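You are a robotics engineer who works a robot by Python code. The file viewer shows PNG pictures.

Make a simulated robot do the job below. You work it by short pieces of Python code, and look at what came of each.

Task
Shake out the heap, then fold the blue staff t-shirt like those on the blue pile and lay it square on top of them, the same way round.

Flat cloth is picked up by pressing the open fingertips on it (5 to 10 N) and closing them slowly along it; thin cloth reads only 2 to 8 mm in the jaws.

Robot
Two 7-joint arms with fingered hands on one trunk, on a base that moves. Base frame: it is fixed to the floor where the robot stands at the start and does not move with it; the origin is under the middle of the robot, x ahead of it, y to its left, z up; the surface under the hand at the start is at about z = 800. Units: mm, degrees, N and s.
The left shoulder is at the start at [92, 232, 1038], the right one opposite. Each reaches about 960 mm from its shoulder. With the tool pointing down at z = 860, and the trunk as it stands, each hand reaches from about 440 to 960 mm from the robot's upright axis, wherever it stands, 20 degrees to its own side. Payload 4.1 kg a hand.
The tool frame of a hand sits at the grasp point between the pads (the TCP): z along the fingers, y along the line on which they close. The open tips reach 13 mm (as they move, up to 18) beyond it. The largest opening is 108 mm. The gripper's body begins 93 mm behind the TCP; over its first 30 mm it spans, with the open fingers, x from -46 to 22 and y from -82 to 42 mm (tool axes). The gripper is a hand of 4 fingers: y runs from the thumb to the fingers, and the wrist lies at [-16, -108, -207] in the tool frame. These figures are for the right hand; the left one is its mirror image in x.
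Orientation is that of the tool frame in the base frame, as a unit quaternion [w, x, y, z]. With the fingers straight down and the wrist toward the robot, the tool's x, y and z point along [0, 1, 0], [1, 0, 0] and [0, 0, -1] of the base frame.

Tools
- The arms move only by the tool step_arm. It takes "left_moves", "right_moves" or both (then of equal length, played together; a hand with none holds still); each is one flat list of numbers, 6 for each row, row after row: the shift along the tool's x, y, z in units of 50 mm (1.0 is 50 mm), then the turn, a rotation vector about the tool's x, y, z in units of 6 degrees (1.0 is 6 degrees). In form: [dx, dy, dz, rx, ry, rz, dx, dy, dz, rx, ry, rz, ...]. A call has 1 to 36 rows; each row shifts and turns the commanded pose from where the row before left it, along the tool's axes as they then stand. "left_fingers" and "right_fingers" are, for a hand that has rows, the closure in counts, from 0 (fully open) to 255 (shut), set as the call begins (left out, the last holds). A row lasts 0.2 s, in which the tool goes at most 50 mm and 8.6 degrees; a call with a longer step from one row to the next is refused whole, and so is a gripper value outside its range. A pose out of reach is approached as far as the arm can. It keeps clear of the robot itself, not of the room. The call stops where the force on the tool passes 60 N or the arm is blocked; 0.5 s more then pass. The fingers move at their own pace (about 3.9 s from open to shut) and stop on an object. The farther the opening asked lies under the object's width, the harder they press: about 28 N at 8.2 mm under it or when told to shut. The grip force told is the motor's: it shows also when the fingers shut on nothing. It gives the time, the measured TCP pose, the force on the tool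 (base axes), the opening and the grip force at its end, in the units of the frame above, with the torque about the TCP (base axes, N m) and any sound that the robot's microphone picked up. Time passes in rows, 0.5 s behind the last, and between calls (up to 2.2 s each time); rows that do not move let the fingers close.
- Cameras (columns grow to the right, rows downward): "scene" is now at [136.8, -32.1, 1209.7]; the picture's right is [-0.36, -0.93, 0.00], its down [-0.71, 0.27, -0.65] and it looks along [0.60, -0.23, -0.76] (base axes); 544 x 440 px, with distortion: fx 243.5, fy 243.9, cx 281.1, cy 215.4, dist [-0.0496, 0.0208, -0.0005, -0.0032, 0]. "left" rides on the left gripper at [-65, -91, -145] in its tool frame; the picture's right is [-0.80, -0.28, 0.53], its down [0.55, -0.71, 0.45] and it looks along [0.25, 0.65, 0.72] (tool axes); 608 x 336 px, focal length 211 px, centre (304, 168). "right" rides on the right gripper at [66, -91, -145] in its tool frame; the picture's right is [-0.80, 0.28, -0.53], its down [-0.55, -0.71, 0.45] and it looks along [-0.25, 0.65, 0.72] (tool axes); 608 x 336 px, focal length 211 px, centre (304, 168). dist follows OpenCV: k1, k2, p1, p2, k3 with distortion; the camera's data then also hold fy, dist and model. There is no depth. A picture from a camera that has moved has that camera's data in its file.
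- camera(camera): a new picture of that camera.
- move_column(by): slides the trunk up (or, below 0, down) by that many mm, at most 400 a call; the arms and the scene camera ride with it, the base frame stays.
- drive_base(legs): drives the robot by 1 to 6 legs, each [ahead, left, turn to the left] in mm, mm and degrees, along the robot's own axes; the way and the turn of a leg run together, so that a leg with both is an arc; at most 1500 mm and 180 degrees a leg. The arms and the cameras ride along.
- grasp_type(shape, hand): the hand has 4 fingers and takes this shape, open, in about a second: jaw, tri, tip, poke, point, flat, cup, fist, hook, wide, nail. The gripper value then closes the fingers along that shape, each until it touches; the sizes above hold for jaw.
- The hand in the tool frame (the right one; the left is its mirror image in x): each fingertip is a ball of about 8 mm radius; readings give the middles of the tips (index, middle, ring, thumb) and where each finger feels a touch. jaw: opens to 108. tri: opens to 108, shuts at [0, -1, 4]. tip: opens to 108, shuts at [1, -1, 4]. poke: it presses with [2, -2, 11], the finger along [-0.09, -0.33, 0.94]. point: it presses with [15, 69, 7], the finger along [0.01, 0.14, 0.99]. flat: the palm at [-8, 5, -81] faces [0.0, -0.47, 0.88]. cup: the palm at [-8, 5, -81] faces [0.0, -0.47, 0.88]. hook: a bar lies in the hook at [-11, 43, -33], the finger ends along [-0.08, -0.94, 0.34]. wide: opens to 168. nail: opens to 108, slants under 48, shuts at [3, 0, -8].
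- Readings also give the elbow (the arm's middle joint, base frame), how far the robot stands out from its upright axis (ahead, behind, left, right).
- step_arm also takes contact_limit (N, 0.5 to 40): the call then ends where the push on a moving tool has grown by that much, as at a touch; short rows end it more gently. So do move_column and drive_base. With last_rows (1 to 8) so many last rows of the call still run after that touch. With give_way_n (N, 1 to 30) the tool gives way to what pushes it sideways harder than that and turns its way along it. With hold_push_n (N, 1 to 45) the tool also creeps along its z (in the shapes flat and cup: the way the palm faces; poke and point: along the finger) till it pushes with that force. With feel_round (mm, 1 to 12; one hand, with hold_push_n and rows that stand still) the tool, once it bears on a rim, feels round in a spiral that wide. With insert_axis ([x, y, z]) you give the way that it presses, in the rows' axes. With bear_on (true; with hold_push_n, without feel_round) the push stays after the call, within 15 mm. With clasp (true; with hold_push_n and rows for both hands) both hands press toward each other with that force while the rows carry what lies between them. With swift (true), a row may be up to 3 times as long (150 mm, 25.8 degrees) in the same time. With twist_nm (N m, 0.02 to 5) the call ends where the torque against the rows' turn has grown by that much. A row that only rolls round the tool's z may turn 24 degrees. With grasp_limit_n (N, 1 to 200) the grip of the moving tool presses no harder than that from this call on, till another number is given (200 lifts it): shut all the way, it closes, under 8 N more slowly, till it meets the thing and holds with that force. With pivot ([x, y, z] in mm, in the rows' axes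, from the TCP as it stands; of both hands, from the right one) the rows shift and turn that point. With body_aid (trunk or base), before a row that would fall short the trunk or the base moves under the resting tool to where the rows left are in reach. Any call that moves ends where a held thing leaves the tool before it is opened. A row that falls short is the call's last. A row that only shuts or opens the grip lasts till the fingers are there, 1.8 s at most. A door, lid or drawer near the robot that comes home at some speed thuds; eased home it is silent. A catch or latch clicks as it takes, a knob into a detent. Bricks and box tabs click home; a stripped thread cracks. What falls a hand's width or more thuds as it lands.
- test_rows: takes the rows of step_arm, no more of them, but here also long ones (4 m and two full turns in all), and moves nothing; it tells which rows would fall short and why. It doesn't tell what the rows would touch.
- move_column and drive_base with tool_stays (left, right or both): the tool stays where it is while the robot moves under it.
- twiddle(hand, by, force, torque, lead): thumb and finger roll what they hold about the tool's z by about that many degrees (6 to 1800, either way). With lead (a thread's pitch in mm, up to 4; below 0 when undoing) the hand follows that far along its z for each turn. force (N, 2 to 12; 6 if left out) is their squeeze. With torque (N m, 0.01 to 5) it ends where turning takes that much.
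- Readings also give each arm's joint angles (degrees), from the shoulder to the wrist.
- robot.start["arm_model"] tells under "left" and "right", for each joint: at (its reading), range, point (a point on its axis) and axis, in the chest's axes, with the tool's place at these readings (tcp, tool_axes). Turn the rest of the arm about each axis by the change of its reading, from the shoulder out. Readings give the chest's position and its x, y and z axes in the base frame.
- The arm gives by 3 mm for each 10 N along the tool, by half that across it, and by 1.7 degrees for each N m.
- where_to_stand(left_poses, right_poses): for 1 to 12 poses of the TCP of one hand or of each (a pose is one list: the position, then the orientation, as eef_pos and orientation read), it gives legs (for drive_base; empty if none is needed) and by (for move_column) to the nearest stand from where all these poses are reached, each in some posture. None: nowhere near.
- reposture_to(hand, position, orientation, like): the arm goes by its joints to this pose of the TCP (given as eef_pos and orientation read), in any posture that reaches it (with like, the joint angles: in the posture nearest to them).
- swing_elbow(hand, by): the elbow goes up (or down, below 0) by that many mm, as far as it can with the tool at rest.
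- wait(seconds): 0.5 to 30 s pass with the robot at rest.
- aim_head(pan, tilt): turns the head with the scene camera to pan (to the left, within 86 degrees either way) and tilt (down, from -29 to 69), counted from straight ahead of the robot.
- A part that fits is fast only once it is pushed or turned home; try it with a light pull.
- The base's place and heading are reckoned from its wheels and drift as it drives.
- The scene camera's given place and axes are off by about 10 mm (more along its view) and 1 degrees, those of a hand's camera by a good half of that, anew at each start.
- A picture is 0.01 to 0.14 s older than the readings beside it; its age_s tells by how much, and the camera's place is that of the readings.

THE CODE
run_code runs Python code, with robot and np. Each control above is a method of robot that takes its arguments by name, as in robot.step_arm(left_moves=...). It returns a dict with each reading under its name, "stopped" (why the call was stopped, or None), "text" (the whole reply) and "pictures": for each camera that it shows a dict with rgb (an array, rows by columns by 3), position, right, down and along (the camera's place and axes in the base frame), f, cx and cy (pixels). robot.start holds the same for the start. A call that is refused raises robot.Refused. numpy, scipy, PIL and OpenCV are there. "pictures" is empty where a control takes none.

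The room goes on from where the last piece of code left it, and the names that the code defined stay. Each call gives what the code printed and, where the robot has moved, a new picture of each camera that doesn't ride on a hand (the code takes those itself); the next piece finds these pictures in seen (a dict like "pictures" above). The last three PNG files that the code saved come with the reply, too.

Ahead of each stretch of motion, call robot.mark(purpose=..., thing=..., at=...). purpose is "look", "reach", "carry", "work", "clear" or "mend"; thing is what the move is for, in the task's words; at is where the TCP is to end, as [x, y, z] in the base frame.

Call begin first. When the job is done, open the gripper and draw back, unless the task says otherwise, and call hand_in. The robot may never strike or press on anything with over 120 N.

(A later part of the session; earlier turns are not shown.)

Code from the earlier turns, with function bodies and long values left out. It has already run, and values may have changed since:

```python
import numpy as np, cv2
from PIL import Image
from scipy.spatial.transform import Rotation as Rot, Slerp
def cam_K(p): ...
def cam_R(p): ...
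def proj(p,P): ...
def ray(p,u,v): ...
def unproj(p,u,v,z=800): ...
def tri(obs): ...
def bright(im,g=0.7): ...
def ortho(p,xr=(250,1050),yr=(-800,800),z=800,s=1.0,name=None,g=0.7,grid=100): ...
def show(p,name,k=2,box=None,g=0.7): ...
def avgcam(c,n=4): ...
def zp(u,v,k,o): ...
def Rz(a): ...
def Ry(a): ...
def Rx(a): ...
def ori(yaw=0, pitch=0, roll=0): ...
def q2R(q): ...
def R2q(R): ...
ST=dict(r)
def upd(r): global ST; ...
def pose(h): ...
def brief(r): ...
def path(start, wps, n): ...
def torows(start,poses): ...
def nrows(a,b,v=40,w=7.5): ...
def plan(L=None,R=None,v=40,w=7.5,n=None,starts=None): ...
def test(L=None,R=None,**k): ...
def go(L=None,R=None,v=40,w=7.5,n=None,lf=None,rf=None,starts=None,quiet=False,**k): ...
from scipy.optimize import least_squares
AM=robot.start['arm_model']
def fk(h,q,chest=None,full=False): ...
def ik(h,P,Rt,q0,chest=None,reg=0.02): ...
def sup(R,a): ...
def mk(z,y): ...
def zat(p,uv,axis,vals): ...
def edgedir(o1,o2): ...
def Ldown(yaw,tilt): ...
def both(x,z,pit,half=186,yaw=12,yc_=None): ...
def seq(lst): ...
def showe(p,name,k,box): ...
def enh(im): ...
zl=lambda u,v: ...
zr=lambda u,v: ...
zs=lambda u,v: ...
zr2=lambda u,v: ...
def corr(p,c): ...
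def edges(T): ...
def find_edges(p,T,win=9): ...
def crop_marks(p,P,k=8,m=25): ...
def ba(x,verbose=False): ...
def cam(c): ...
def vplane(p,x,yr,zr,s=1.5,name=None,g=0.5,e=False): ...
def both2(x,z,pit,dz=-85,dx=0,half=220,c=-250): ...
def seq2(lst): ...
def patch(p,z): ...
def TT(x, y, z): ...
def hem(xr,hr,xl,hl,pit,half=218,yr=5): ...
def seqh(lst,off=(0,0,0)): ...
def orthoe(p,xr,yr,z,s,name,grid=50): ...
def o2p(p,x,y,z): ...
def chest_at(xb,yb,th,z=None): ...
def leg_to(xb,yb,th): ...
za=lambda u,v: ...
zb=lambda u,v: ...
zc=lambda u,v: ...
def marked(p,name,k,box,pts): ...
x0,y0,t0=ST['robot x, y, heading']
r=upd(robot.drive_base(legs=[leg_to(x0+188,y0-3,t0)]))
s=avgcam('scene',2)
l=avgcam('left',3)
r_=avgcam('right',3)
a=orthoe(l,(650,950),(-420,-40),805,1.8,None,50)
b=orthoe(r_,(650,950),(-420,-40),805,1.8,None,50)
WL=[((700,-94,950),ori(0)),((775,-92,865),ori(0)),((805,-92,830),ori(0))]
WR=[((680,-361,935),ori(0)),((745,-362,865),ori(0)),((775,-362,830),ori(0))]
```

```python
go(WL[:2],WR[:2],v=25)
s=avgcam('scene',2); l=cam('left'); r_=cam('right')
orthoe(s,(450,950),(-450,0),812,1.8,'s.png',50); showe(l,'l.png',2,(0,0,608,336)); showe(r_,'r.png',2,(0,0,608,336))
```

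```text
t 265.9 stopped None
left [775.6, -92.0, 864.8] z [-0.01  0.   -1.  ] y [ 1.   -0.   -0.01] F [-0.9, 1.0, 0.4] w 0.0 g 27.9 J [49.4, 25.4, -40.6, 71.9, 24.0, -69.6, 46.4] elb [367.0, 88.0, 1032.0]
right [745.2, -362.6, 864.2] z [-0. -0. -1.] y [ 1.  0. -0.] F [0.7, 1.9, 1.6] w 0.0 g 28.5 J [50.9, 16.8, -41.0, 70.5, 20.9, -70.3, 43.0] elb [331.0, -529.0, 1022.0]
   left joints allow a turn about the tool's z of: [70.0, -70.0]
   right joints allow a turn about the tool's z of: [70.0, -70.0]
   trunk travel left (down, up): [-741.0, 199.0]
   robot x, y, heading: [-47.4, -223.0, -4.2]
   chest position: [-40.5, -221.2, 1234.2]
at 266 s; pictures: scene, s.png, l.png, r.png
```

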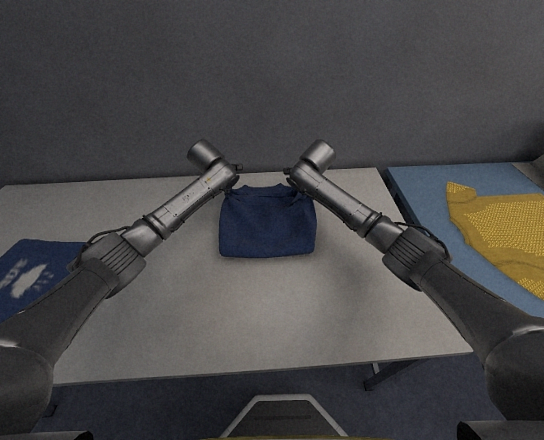

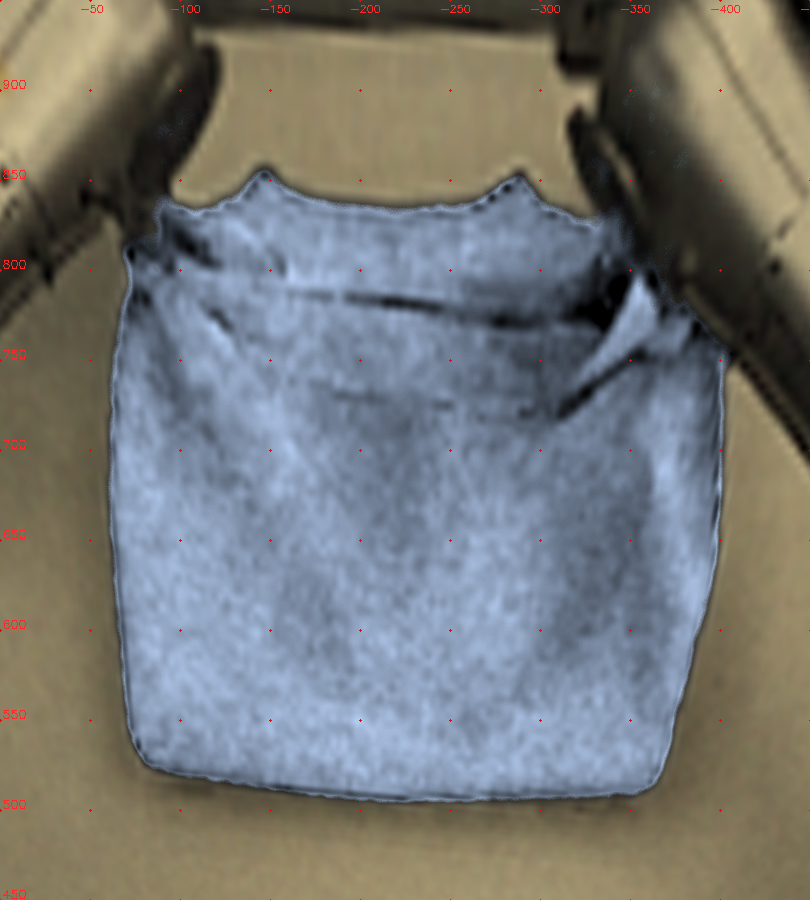

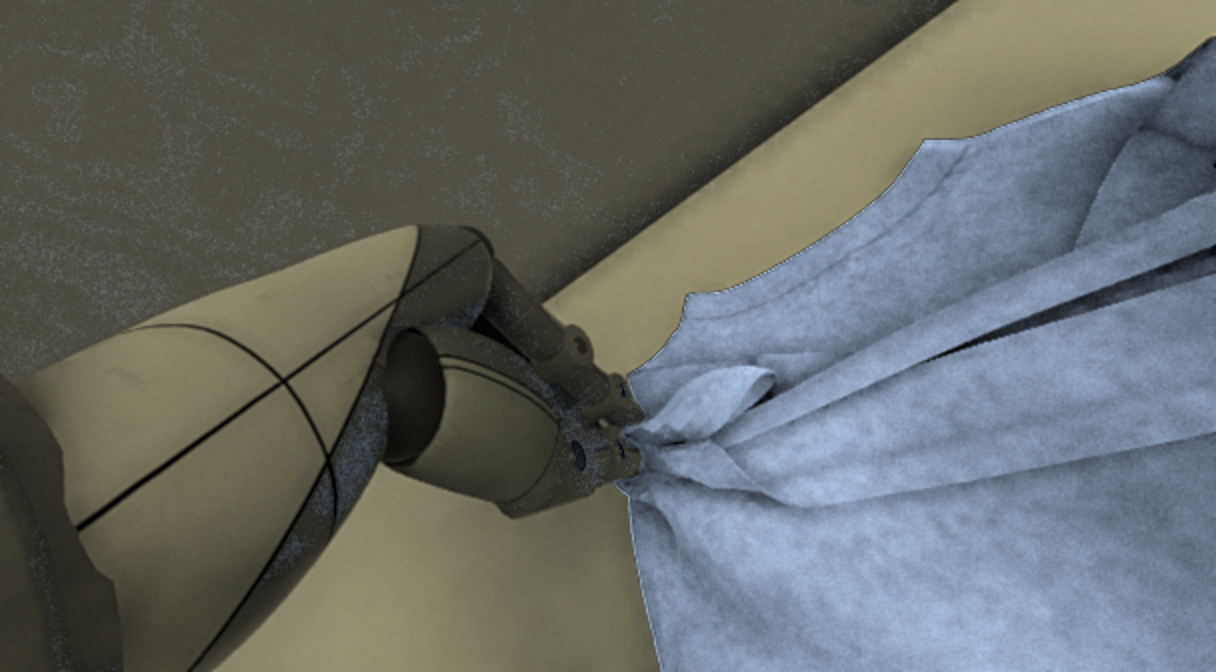

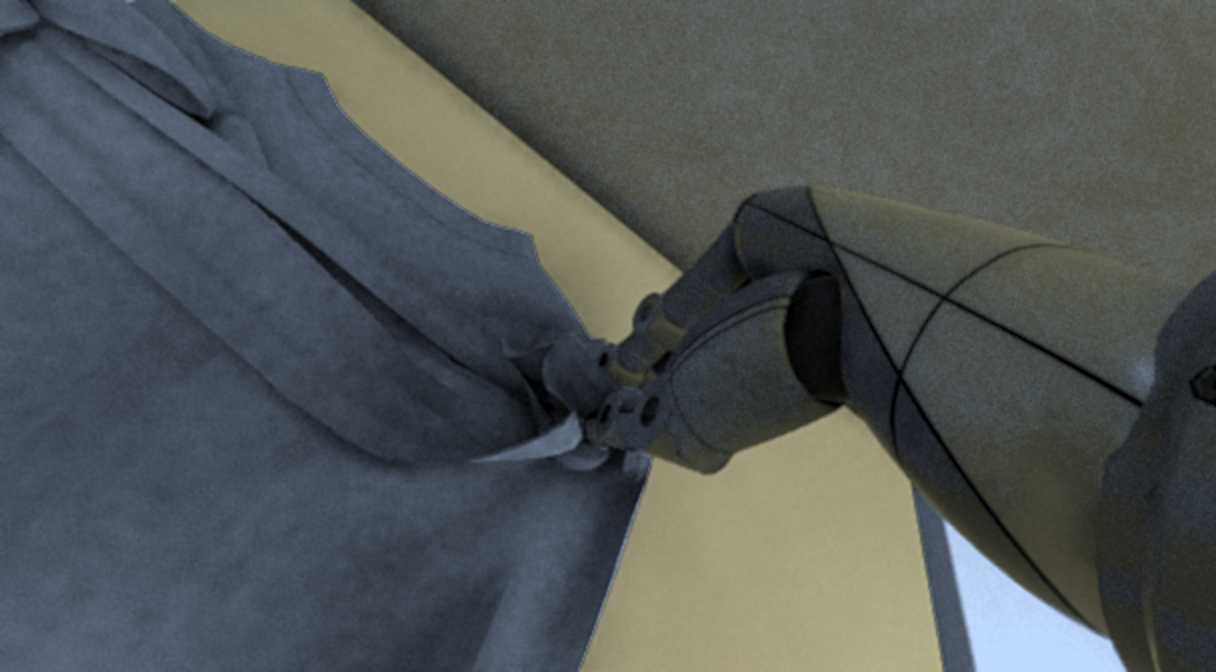

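```python
s=avgcam('scene',6); l=avgcam('left',4); r_=avgcam('right',4)
showe(s,'s.png',8,(205,170,335,270))
ims=[]
for z in (812,835):
    ims.append(np.hstack([orthoe(p,(480,900),(-430,-30),z,1.2,None,50) for p in (l,s,r_)]))
Image.fromarray(np.vstack(ims)).save('o.png')
print(s['position'],l['position'],r_['position'])
```

```text
[  90.59713254 -237.14212661 1441.5512012 ] [ 689.47572506 -158.30805454 1009.76428689] [ 648.37906442 -299.22329093 1004.80317547]
at 267 s; pictures: s.png, o.png
```

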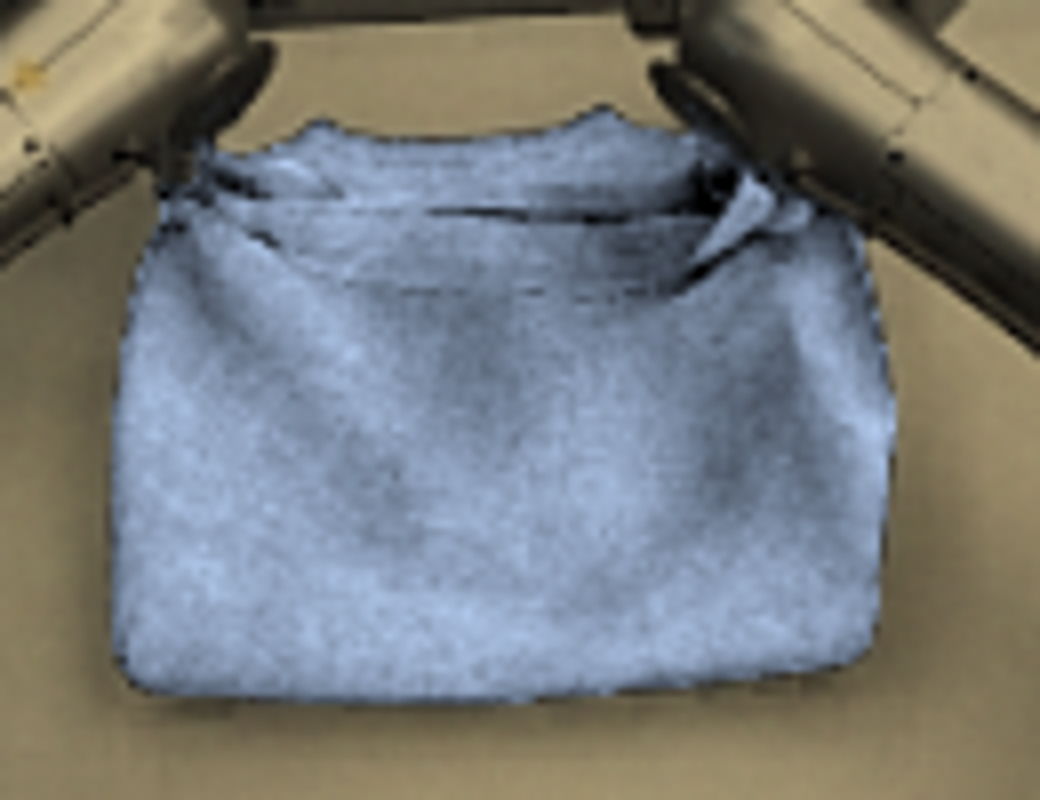

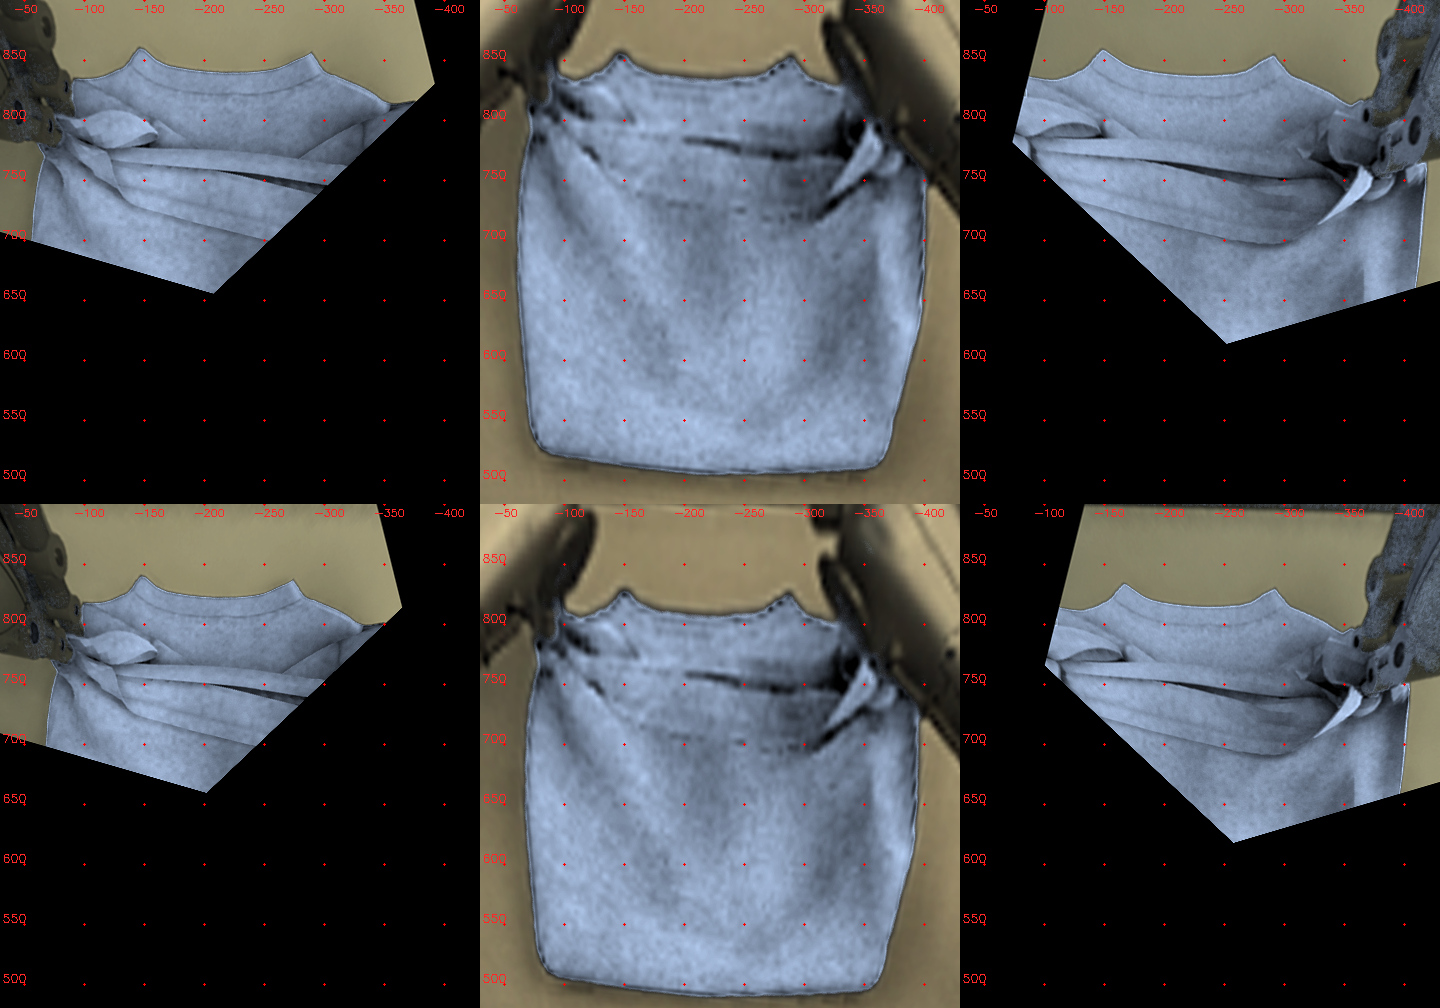

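```python
WL=[((777,-106,860),ori(0)),((781,-107,838),ori(0))]
WR=[((749,-335,860),ori(-3)),((756,-333,838),ori(-3))]
t=robot.test_rows(**plan(WL,WR,n=[3,2]))['text']; print(t)
if 'every row' in t:
    go(WL,WR,n=[3,2])
    s=avgcam('scene',4); l=cam('left'); r_=cam('right')
    Image.fromarray(np.hstack([orthoe(p,(480,900),(-430,-30),822,1.2,None,50) for p in (l,s,r_)])).save('o.png')
    showe(l,'l.png',2,(0,0,608,336)); showe(r_,'r.png',2,(0,0,608,336))
```

```text
every row is in reach
left fingertips at the last pose, as now bent (base frame): [[785.0, -116.0, 833.0], [781.0, -99.0, 834.0], [781.0, -80.0, 838.0], [771.0, -108.0, 834.0]]
right fingertips at the last pose, as now bent (base frame): [[759.0, -324.0, 834.0], [759.0, -344.0, 833.0], [755.0, -360.0, 838.0], [747.0, -331.0, 835.0]]
t 268.0 stopped None
left [780.9, -106.4, 838.4] z [ 0. -0. -1.] y [ 1. -0.  0.] F [0.4, 2.3, 1.8] w 0.0 g 28.1 J [49.7, 23.0, -42.9, 66.8, 22.5, -65.1, 48.0] elb [368.0, 72.0, 1028.0]
right [756.0, -332.3, 839.1] z [ 0. -0. -1.] y [ 1.   -0.05  0.  ] F [-0.5, -1.3, 0.8] w 0.0 g 27.9 J [52.6, 11.6, -42.9, 61.7, 16.9, -66.6, 47.7] elb [337.0, -492.0, 1023.0]
   left joints allow a turn about the tool's z of: [70.0, -40.0]
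   right joints allow a turn about the tool's z of: [50.0, -60.0]
   trunk travel left (down, up): [-741.0, 199.0]
   robot x, y, heading: [-47.4, -223.0, -4.2]
   chest position: [-41.1, -221.0, 1234.4]
at 268 s; pictures: scene, o.png, l.png, r.png
```

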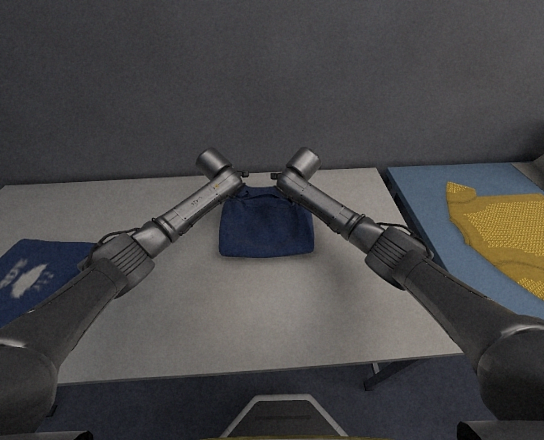

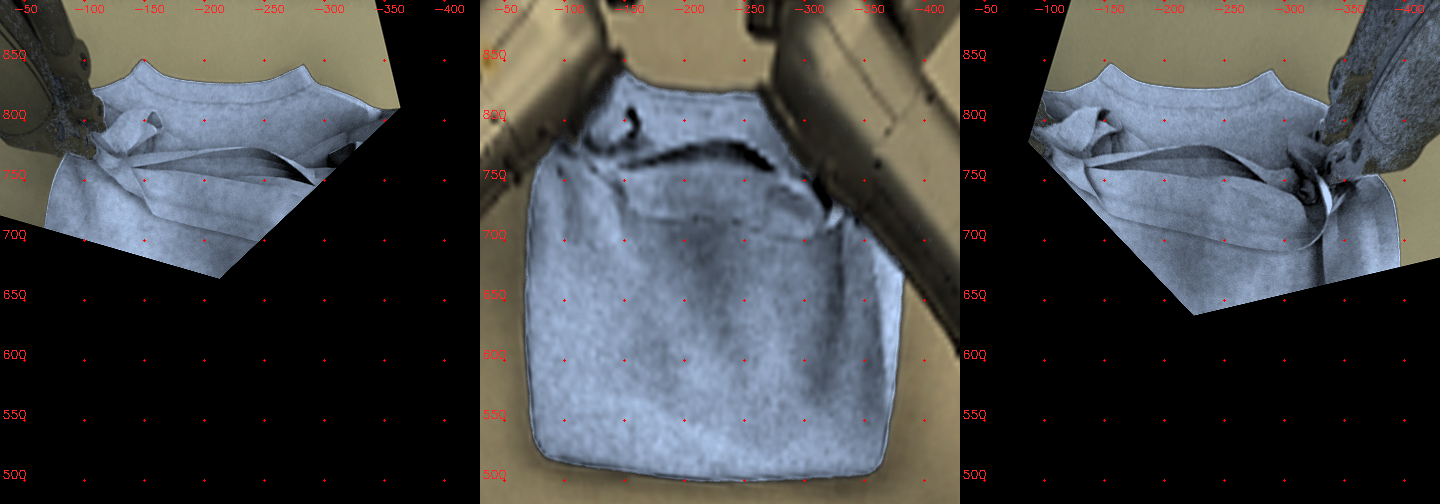

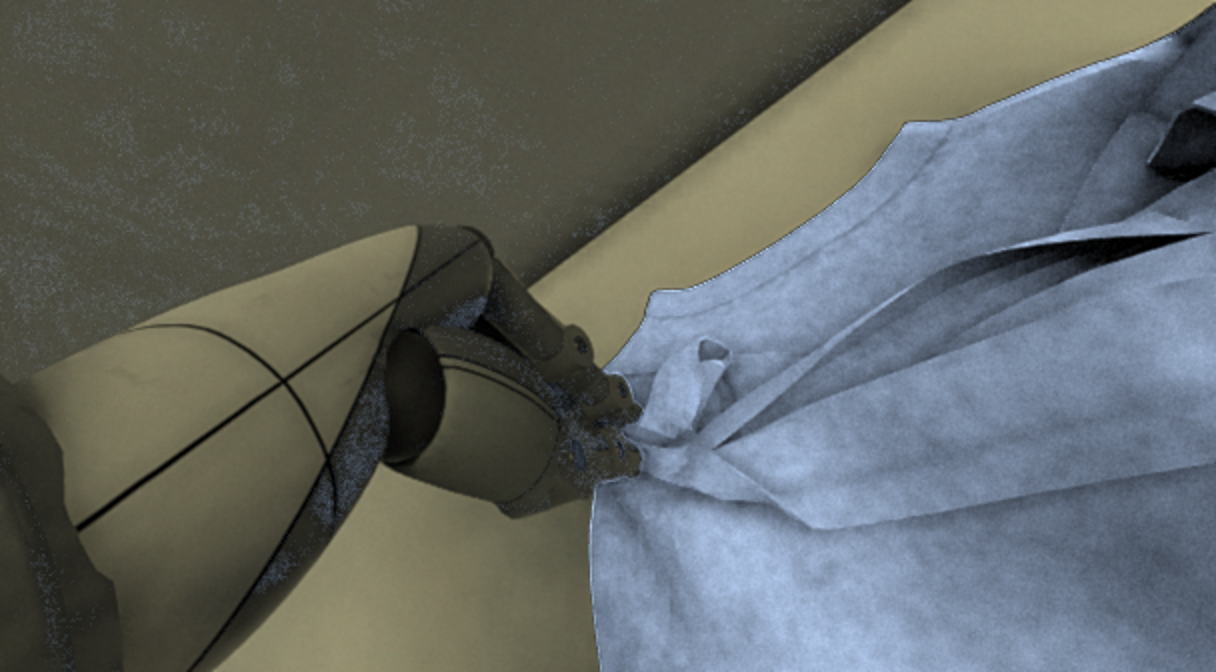

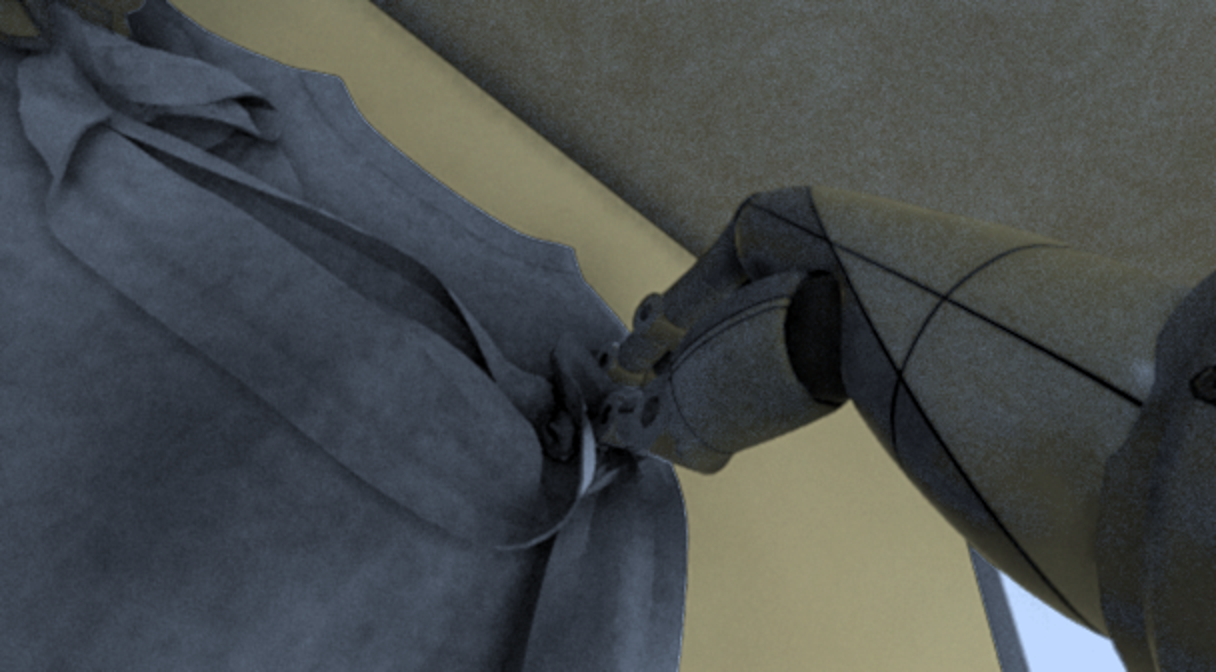

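```python
robot.mark(purpose='clear',thing='hem of the blue staff t-shirt',at=[750,-345,890])
r=upd(robot.step_arm(left_moves=[0]*6*4,right_moves=[0]*6*4,left_fingers=160,right_fingers=160))
go([((783,-102,885),ori(-3))],[((758,-338,885),ori(3))],n=[3])
s=avgcam('scene',3); l=cam('left'); r_=cam('right')
Image.fromarray(np.hstack([orthoe(p,(480,900),(-430,-30),822,1.2,None,50) for p in (l,s,r_)])).save('o.png')
showe(l,'l.png',2,(0,0,608,336)); showe(r_,'r.png',2,(0,0,608,336))
```

```text
t 271.2 stopped None
left [782.9, -102.1, 884.8] z [ 0.  0. -1.] y [ 1.   -0.05  0.  ] F [-1.4, 1.9, -1.4] w 41.5 g 0.1 J [51.7, 25.6, -41.1, 71.6, 26.4, -69.5, 44.1] elb [377.0, 85.0, 1045.0]
right [758.5, -338.0, 884.9] z [-0.  0. -1.] y [ 1.    0.05 -0.  ] F [1.2, -0.5, 2.1] w 40.8 g 0.0 J [54.9, 15.4, -42.1, 67.3, 24.0, -69.5, 41.1] elb [347.0, -514.0, 1042.0]
   left joints allow a turn about the tool's z of: [70.0, -70.0]
   right joints allow a turn about the tool's z of: [60.0, -60.0]
   trunk travel left (down, up): [-741.0, 199.0]
   robot x, y, heading: [-47.4, -223.0, -4.2]
   chest position: [-40.9, -220.9, 1234.3]
at 271 s; pictures: scene, o.png, l.png, r.png
```

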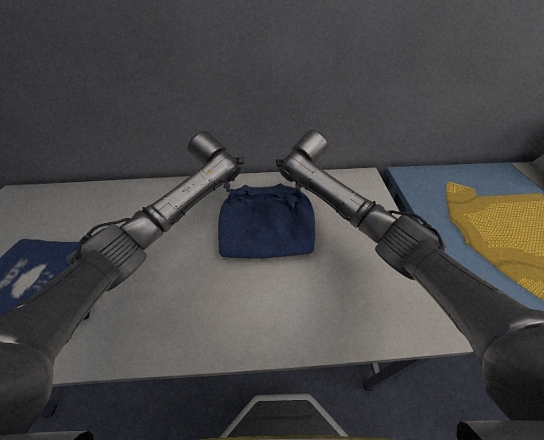

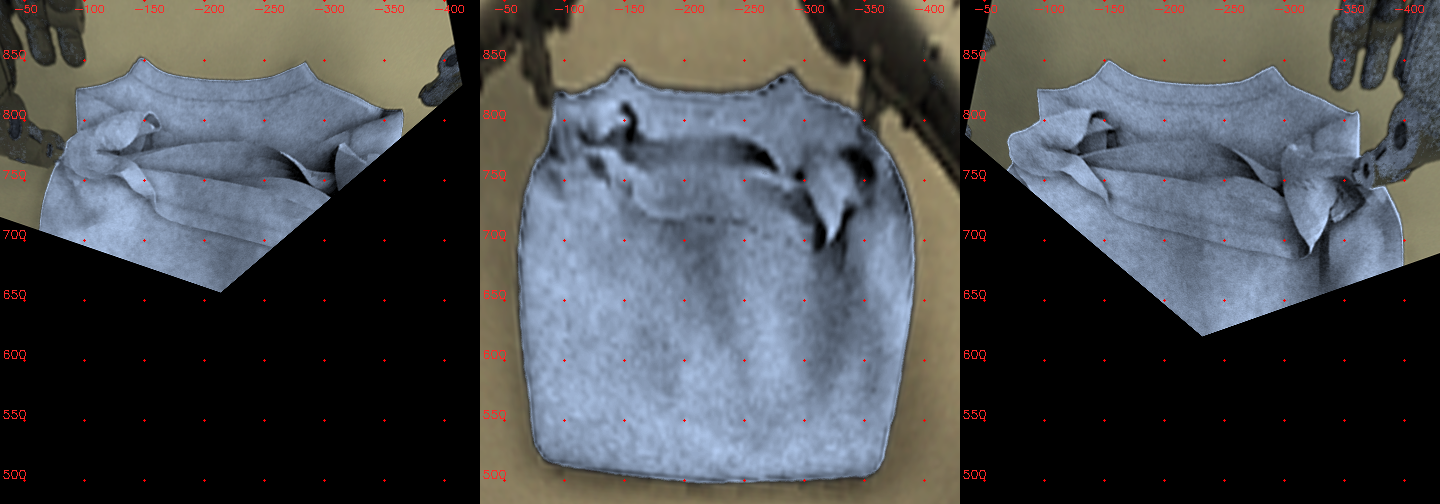

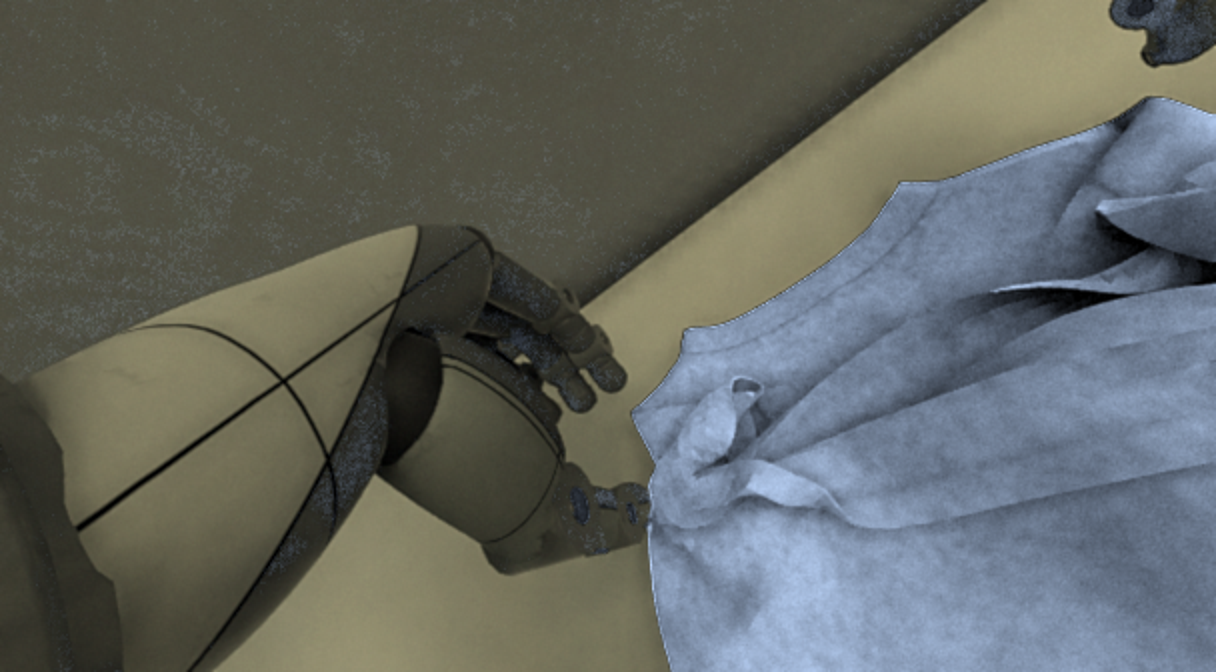

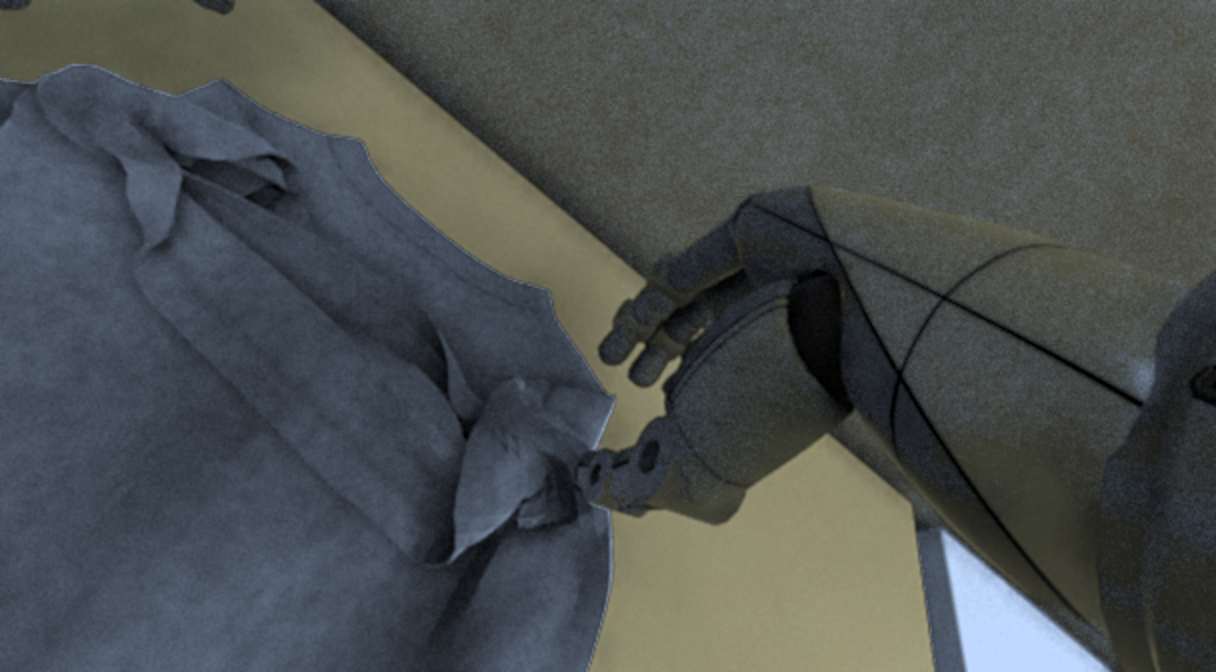

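```python
s=avgcam('scene',6); l=avgcam('left',4); r_=avgcam('right',4)
def tipsof(h):
    P,Rr=pose(h); return np.array([P+Rr@np.array(t) for t in ST[h+'_fingertips']])
TT=np.vstack([tipsof('left'),tipsof('right')]); print(TT.round())
marked(l,'l.png',6,(260,160,440,300),TT); marked(r_,'r.png',6,(190,160,370,300),TT); marked(s,'s.png',9,(205,165,335,235),TT)
```

```text
[[ 811. -111.  881.]
 [ 811.  -93.  881.]
 [ 812.  -75.  884.]
 [ 754.  -98.  881.]
 [ 786. -327.  880.]
 [ 786. -346.  881.]
 [ 788. -363.  885.]
 [ 730. -341.  882.]]
at 271 s; pictures: l.png, r.png, s.png
```

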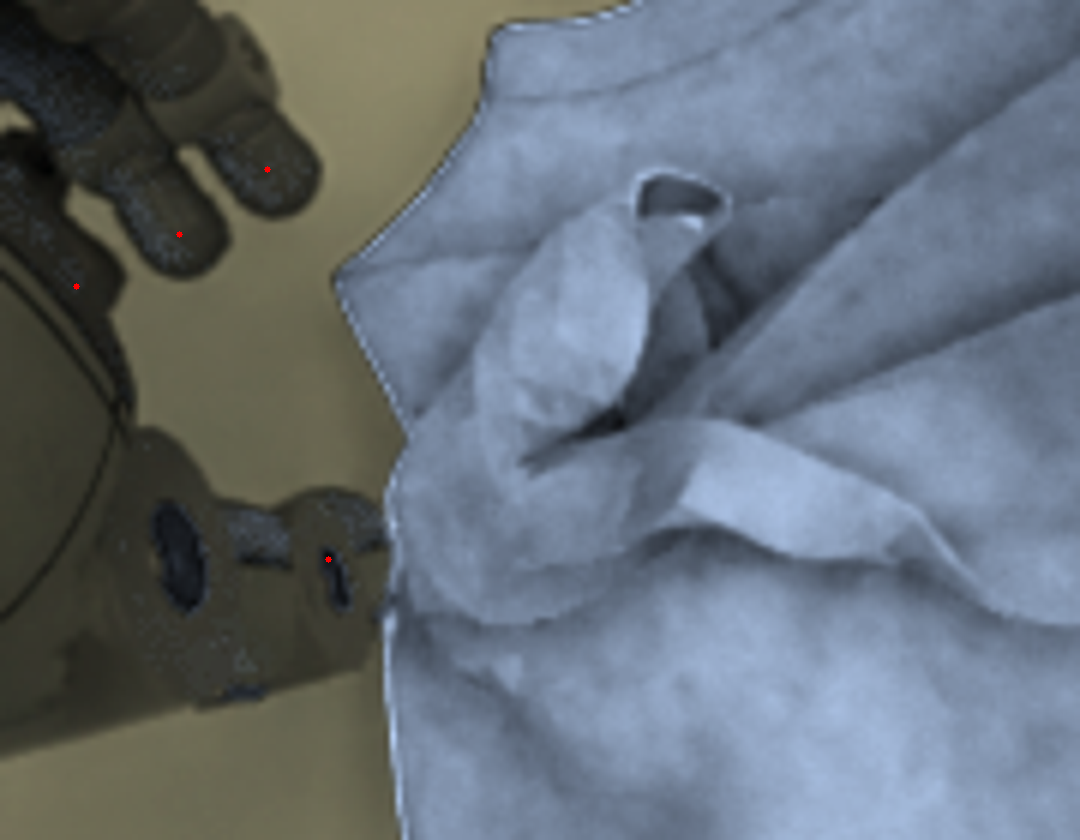

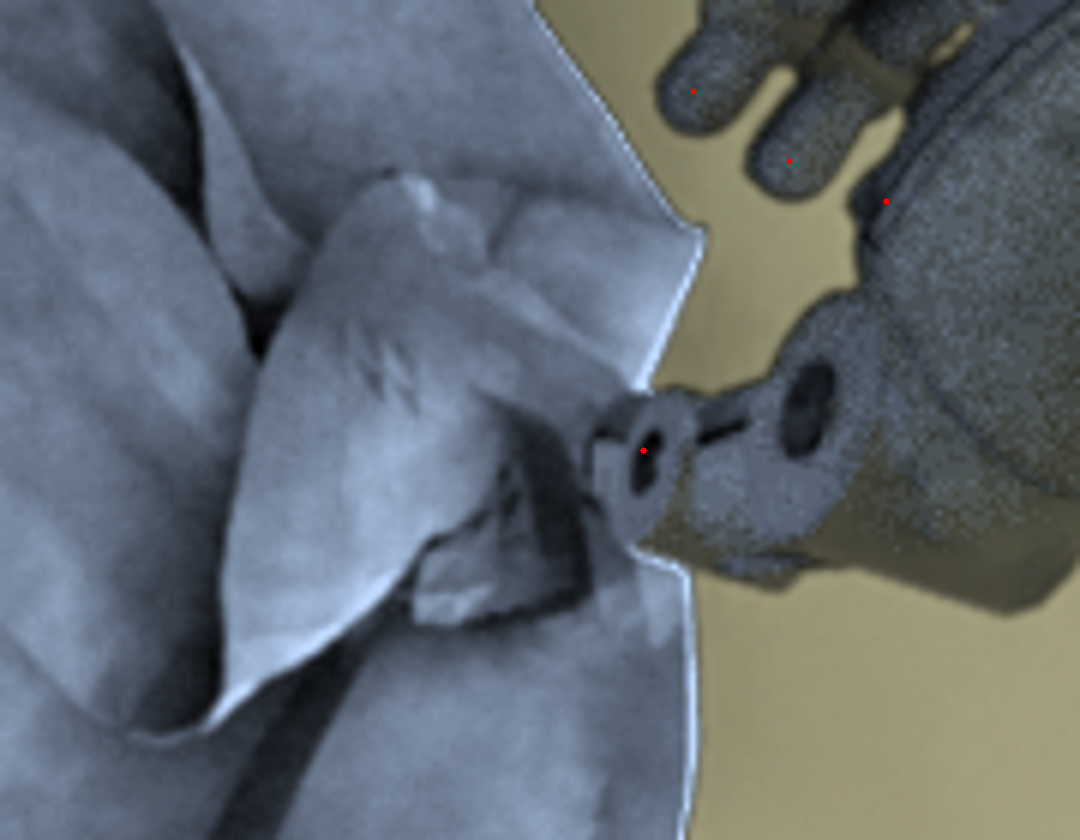

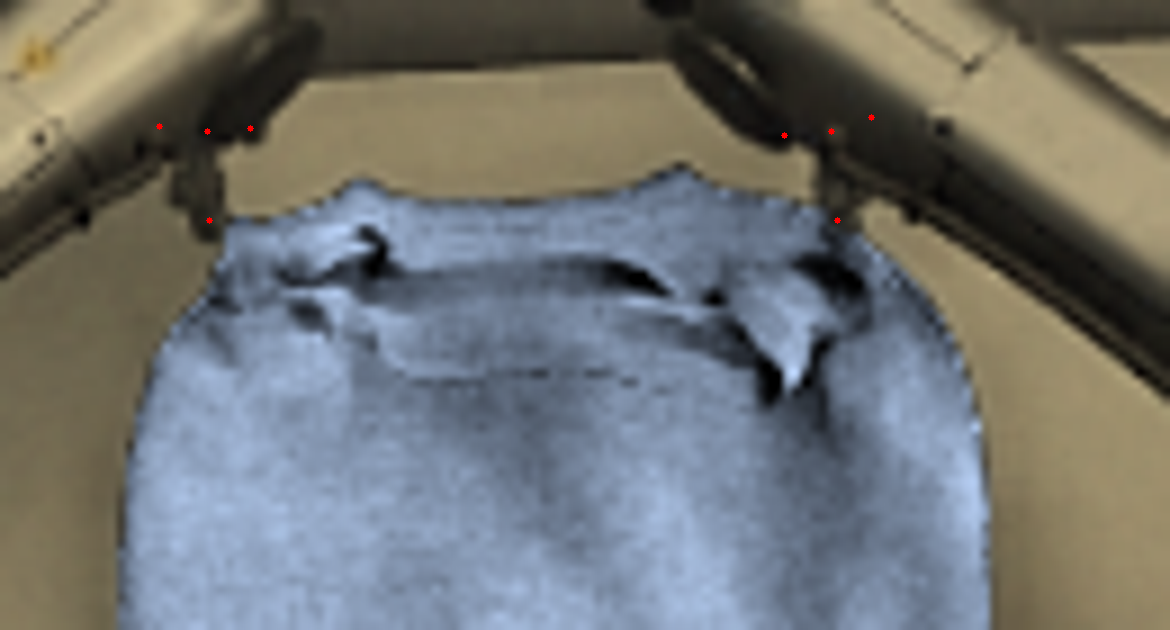

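```python
print(unproj(s,5,395,0))
u=np.array([0.18,0.984,0]); v=np.array([0.984,-0.18,0]); Fc=np.array([521,585,0.])
def layposes(Fc,u,half=113,pitches=(35,20,0),zs=(1175,1010,850),ds=(-345,-180,-15),dyaw=(0,0)):
    v=np.array([u[1],-u[0],0]); yaw=np.degrees(np.arctan2(u[1],u[0]))
    L=[(Fc+d*u-half*v+[0,0,z],ori(yaw+dyaw[0],p)) for d,z,p in zip(ds,zs,pitches)]
    R=[(Fc+d*u+half*v+[0,0,z],ori(yaw+dyaw[1],p)) for d,z,p in zip(ds,zs,pitches)]
    return L,R
def to_now(W,b):
    x0,y0,t0=ST['robot x, y, heading']; T=Rz(t0-b[2])
    return [(T@(p-[b[0],b[1],0])+[x0,y0,0],T@R) for p,R in W]
for b in [(0,0,45),(0,50,45),(0,100,40),(0,50,55),(0,0,55),(-30,80,35),(30,30,50),(30,-20,60)]:
    L,R=layposes(Fc,u)
    out=[]
    for h,W in(('left',L),('right',R)):
        q=np.array(ST[h+'_joint angles'])
        for p,Rr in W:
            q,e=ik(h,p,Rr,q,chest_at(*b)); out.append((h[0],q.astype(int).tolist(),e))
    print(b); [print('   ',o) for o in out]
print(AM['left']['range'],AM['right']['range'])
```

```text
[ 3.61549965e+02  1.10628410e+03 -2.27373675e-13]
(0, 0, 45)
    ('l', [33, -21, -58, 113, -80, -113, 40], 65.0)
    ('l', [27, -19, -33, 104, -58, -107, 48], 0.0)
    ('l', [34, -9, -10, 79, -30, -90, 52], 0.0)
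    ('r', [39, 9, 27, 142, 49, -113, -4], 1.4)
    ('r', [34, 3, 4, 112, 27, -90, -15], 0.0)
    ('r', [57, 1, -8, 46, 24, -63, -15], 0.0)
(0, 50, 45)
    ('l', [147, 5, -93, 125, 105, -106, 170], 0.1)
    ('l', [122, 15, -119, 127, 74, -89, 169], 0.0)
    ('l', [100, 26, -131, 102, 58, -59, 148], 0.0)
    ('r', [-4, 94, 2, 142, 44, -21, 51], 0.0)
    ('r', [37, 57, -39, 121, 43, -50, 32], 0.0)
    ('r', [57, 28, -54, 69, 53, -53, 13], 0.0)
(0, 100, 40)
    ('l', [155, 2, -93, 122, 115, -102, 170], 0.0)
    ('l', [105, 19, -103, 129, 73, -113, 170], 3.1)
    ('l', [89, 35, -116, 110, 52, -78, 147], 0.0)
    ('r', [-8, 96, 6, 142, 52, -16, 43], 0.1)
    ('r', [36, 56, -38, 123, 46, -50, 28], 0.0)
    ('r', [55, 27, -54, 75, 52, -54, 13], 0.0)
(0, 50, 55)
    ('l', [143, 0, -86, 121, 97, -113, 166], 0.0)
    ('l', [120, 8, -112, 119, 70, -92, 161], 0.0)
    ('l', [98, 16, -123, 91, 60, -62, 137], 0.0)
    ('r', [-64, 89, 52, 142, 30, -12, 62], 0.2)
    ('r', [-64, 141, 30, 106, -54, -17, 170], 9.6)
    ('r', [-64, 145, 32, 109, 18, -8, 103], 220.0)
(0, 0, 55)
    ('l', [138, 5, -90, 124, 91, -113, 164], 0.0)
    ('l', [116, 14, -114, 118, 64, -91, 157], 0.0)
    ('l', [95, 19, -122, 86, 60, -60, 130], 0.0)
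    ('r', [-31, 92, 26, 142, 36, -23, 58], 0.1)
    ('r', [-64, 145, 32, 103, -50, -14, 170], 24.9)
    ('r', [-64, 145, 35, 109, 22, -9, 100], 255.9)
(-30, 80, 35)
    ('l', [30, -21, -60, 110, -88, -113, 43], 90.3)
    ('l', [24, -21, -34, 105, -67, -112, 50], 0.0)
    ('l', [27, -11, -8, 89, -37, -96, 53], 0.0)
    ('r', [26, 44, 8, 137, 69, -73, 9], 0.0)
    ('r', [36, 28, -20, 112, 47, -71, 3], 0.0)
    ('r', [59, 8, -35, 51, 46, -59, -9], 0.0)
(30, 30, 50)
    ('l', [152, 5, -94, 130, 104, -101, 170], 0.1)
    ('l', [126, 13, -122, 128, 71, -84, 170], 0.0)
    ('l', [103, 23, -134, 101, 58, -55, 147], 0.0)
    ('r', [-39, 100, 28, 142, 13, -16, 81], 0.1)
    ('r', [-64, 145, 36, 107, -51, -14, 168], 36.1)
    ('r', [-64, 145, 37, 113, 17, -10, 102], 268.4)
(30, -20, 60)
    ('l', [137, 6, -89, 129, 88, -113, 164], 0.0)
    ('l', [116, 14, -114, 119, 60, -90, 155], 0.0)
    ('l', [95, 17, -121, 84, 59, -58, 127], 0.0)
    ('r', [-64, 94, 50, 142, 7, -19, 87], 0.2)
    ('r', [-64, 145, 28, 105, -47, -19, 170], 1.6)
    ('r', [-64, 145, 32, 108, 16, -10, 110], 232.2)
[[-66.0, 170.0], [-23.0, 147.0], [-147.0, 147.0], [2.0, 144.0], [-164.0, 164.0], [-115.0, 115.0], [-172.0, 172.0]] [[-66.0, 170.0], [-23.0, 147.0], [-147.0, 147.0], [2.0, 144.0], [-164.0, 164.0], [-115.0, 115.0], [-172.0, 172.0]]
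at 271 s; pictures: none, as the robot has not moved
```

```python
import time,itertools
rg=np.array(AM['left']['range'])
def ik2(h,P,Rt,q0,chest):
    mid=rg.mean(1); half=(rg[:,1]-rg[:,0])/2
    q0=np.clip(q0,rg[:,0]+4,rg[:,1]-4)
    def f(q):
        p,R=fk(h,q,chest)
        m=np.minimum(q-rg[:,0],rg[:,1]-q)
        return np.r_[p-P,4*Rot.from_matrix(R.T@Rt).as_rotvec(degrees=True),0.02*(q-q0),0.08*np.maximum(0,20-m)]
    s_=least_squares(f,q0,bounds=(rg[:,0]+2,rg[:,1]-2),max_nfev=40)
    q=s_.x; return q,float(np.linalg.norm(s_.fun[:6])),float(np.minimum(q-rg[:,0],rg[:,1]-q).min())
t0_=time.time(); res=[]
for b in itertools.product((20,),(-110,-60,-10),(45,55,65,75)):
  for p0 in (35,60):
    L,R=layposes(Fc,u,pitches=(p0,p0/2,0),zs=(1145,1000,850),ds=(-370,-190,-15))
    out=[];ok=True
    for h,W in(('left',L),('right',R)):
        q=np.array([34,-9,-10,79,-30,-90,52.]) if h=='left' else np.array([57,1,-8,46,24,-63,-15.])
        for p,Rr in W[::-1]:
            q,e,m=ik2(h,p,Rr,q,chest_at(*b)); out.append((round(e),round(m)))
    print(b,p0,out)
print(time.time()-t0_)
```

```text
(20, -110, 45) 35 [(0, 23), (0, 12), (15, 2), (35, 19), (133, 2), (260, 2)]
(20, -110, 45) 60 [(0, 23), (0, 18), (0, 10), (35, 19), (0, 5), (0, 4)]
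(20, -110, 55) 35 [(0, 18), (0, 11), (26, 2), (2, 19), (0, 2), (0, 10)]
(20, -110, 55) 60 [(0, 18), (0, 16), (0, 7), (2, 19), (0, 2), (19, 2)]
(20, -110, 65) 35 [(0, 14), (0, 10), (37, 2), (0, 37), (0, 25), (34, 2)]
(20, -110, 65) 60 [(0, 14), (0, 15), (0, 3), (0, 37), (0, 26), (0, 2)]
(20, -110, 75) 35 [(6, 6), (0, 21), (0, 15), (0, 44), (0, 18), (7, 2)]
(20, -110, 75) 60 [(6, 6), (0, 22), (0, 2), (0, 44), (0, 20), (0, 2)]
(20, -60, 45) 35 [(0, 20), (0, 9), (36, 2), (2, 19), (0, 2), (0, 8)]
(20, -60, 45) 60 [(0, 20), (0, 14), (0, 5), (2, 19), (0, 6), (14, 2)]
(20, -60, 55) 35 [(0, 18), (0, 7), (48, 2), (0, 30), (0, 24), (32, 2)]
(20, -60, 55) 60 [(0, 18), (0, 13), (0, 2), (0, 30), (0, 26), (0, 2)]
(20, -60, 65) 35 [(0, 14), (0, 6), (59, 2), (0, 37), (0, 19), (0, 2)]
(20, -60, 65) 60 [(0, 14), (0, 11), (7, 2), (0, 37), (0, 19), (0, 2)]
(20, -60, 75) 35 [(0, 5), (0, 5), (69, 2), (0, 38), (0, 15), (29, 2)]
(20, -60, 75) 60 [(0, 5), (0, 10), (26, 2), (0, 38), (0, 14), (20, 2)]
(20, -10, 45) 35 [(0, 19), (0, 6), (57, 2), (0, 22), (0, 25), (25, 2)]
(20, -10, 45) 60 [(0, 19), (0, 11), (0, 2), (0, 22), (0, 27), (0, 2)]
(20, -10, 55) 35 [(0, 17), (0, 5), (69, 2), (0, 30), (0, 21), (0, 2)]
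(20, -10, 55) 60 [(0, 17), (0, 9), (13, 2), (0, 30), (0, 19), (0, 2)]
(20, -10, 65) 35 [(0, 13), (0, 3), (80, 2), (0, 37), (0, 14), (17, 2)]
(20, -10, 65) 60 [(0, 13), (0, 7), (32, 2), (0, 37), (0, 13), (19, 2)]
(20, -10, 75) 35 [(0, 7), (0, 2), (91, 2), (0, 33), (0, 10), (53, 2)]
(20, -10, 75) 60 [(0, 7), (0, 5), (51, 2), (0, 33), (0, 8), (21, 2)]
4.290887117385864
at 271 s; pictures: none, as the robot has not moved
```

```python
robot.mark(purpose='reach',thing='fold of the folded blue staff t-shirt',at=[514,-333,822])
WL=[((700,-104,905),ori(0,5)),((560,-110,895),ori(0,16)),((522,-111,868),ori(0,18))]
WR=[((685,-337,905),ori(0,5)),((550,-334,895),ori(0,16)),((512,-333,868),ori(0,18))]
t=robot.test_rows(**plan(WL,WR,n=[3,4,2]))['text']; print(t)
if 'every row' in t:
    go(WL,WR,n=[3,4,2])
    s=avgcam('scene',3); l=avgcam('left',3); r_=avgcam('right',3)
    Image.fromarray(np.hstack([orthoe(p,(440,900),(-430,-30),814,1.2,None,50) for p in (l,s,r_)])).save('o.png')
    showe(l,'l.png',2,(0,0,608,336)); showe(r_,'r.png',2,(0,0,608,336))
```

```text
every row is in reach
left fingertips at the last pose, as now bent (base frame): [[550.0, -120.0, 873.0], [550.0, -102.0, 873.0], [548.0, -84.0, 877.0], [495.0, -110.0, 857.0]]
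right fingertips at the last pose, as now bent (base frame): [[539.0, -324.0, 873.0], [538.0, -343.0, 872.0], [538.0, -360.0, 876.0], [485.0, -335.0, 856.0]]
t 273.8 stopped None
left [521.1, -111.5, 869.0] z [ 0.31  0.   -0.95] y [ 0.95 -0.    0.31] F [-0.7, 4.1, -0.3] w 41.5 g 0.1 J [18.1, 32.7, -51.3, 124.1, -15.8, -83.5, 66.6] elb [193.1, 181.0, 924.0]
right [511.0, -332.6, 868.1] z [ 0.31 -0.   -0.95] y [ 0.95 -0.    0.31] F [0.4, -0.6, 1.2] w 40.8 g 0.0 J [20.3, 23.8, -52.8, 119.8, -16.2, -81.5, 59.7] elb [155.0, -598.0, 905.0]
   left joints allow a turn about the tool's z of: [330.0, -40.0]
   right joints allow a turn about the tool's z of: [40.0, -330.0]
   trunk travel left (down, up): [-741.0, 199.0]
   robot x, y, heading: [-47.4, -223.0, -4.2]
   chest position: [-44.0, -221.1, 1234.5]
at 274 s; pictures: scene, o.png, l.png, r.png
```

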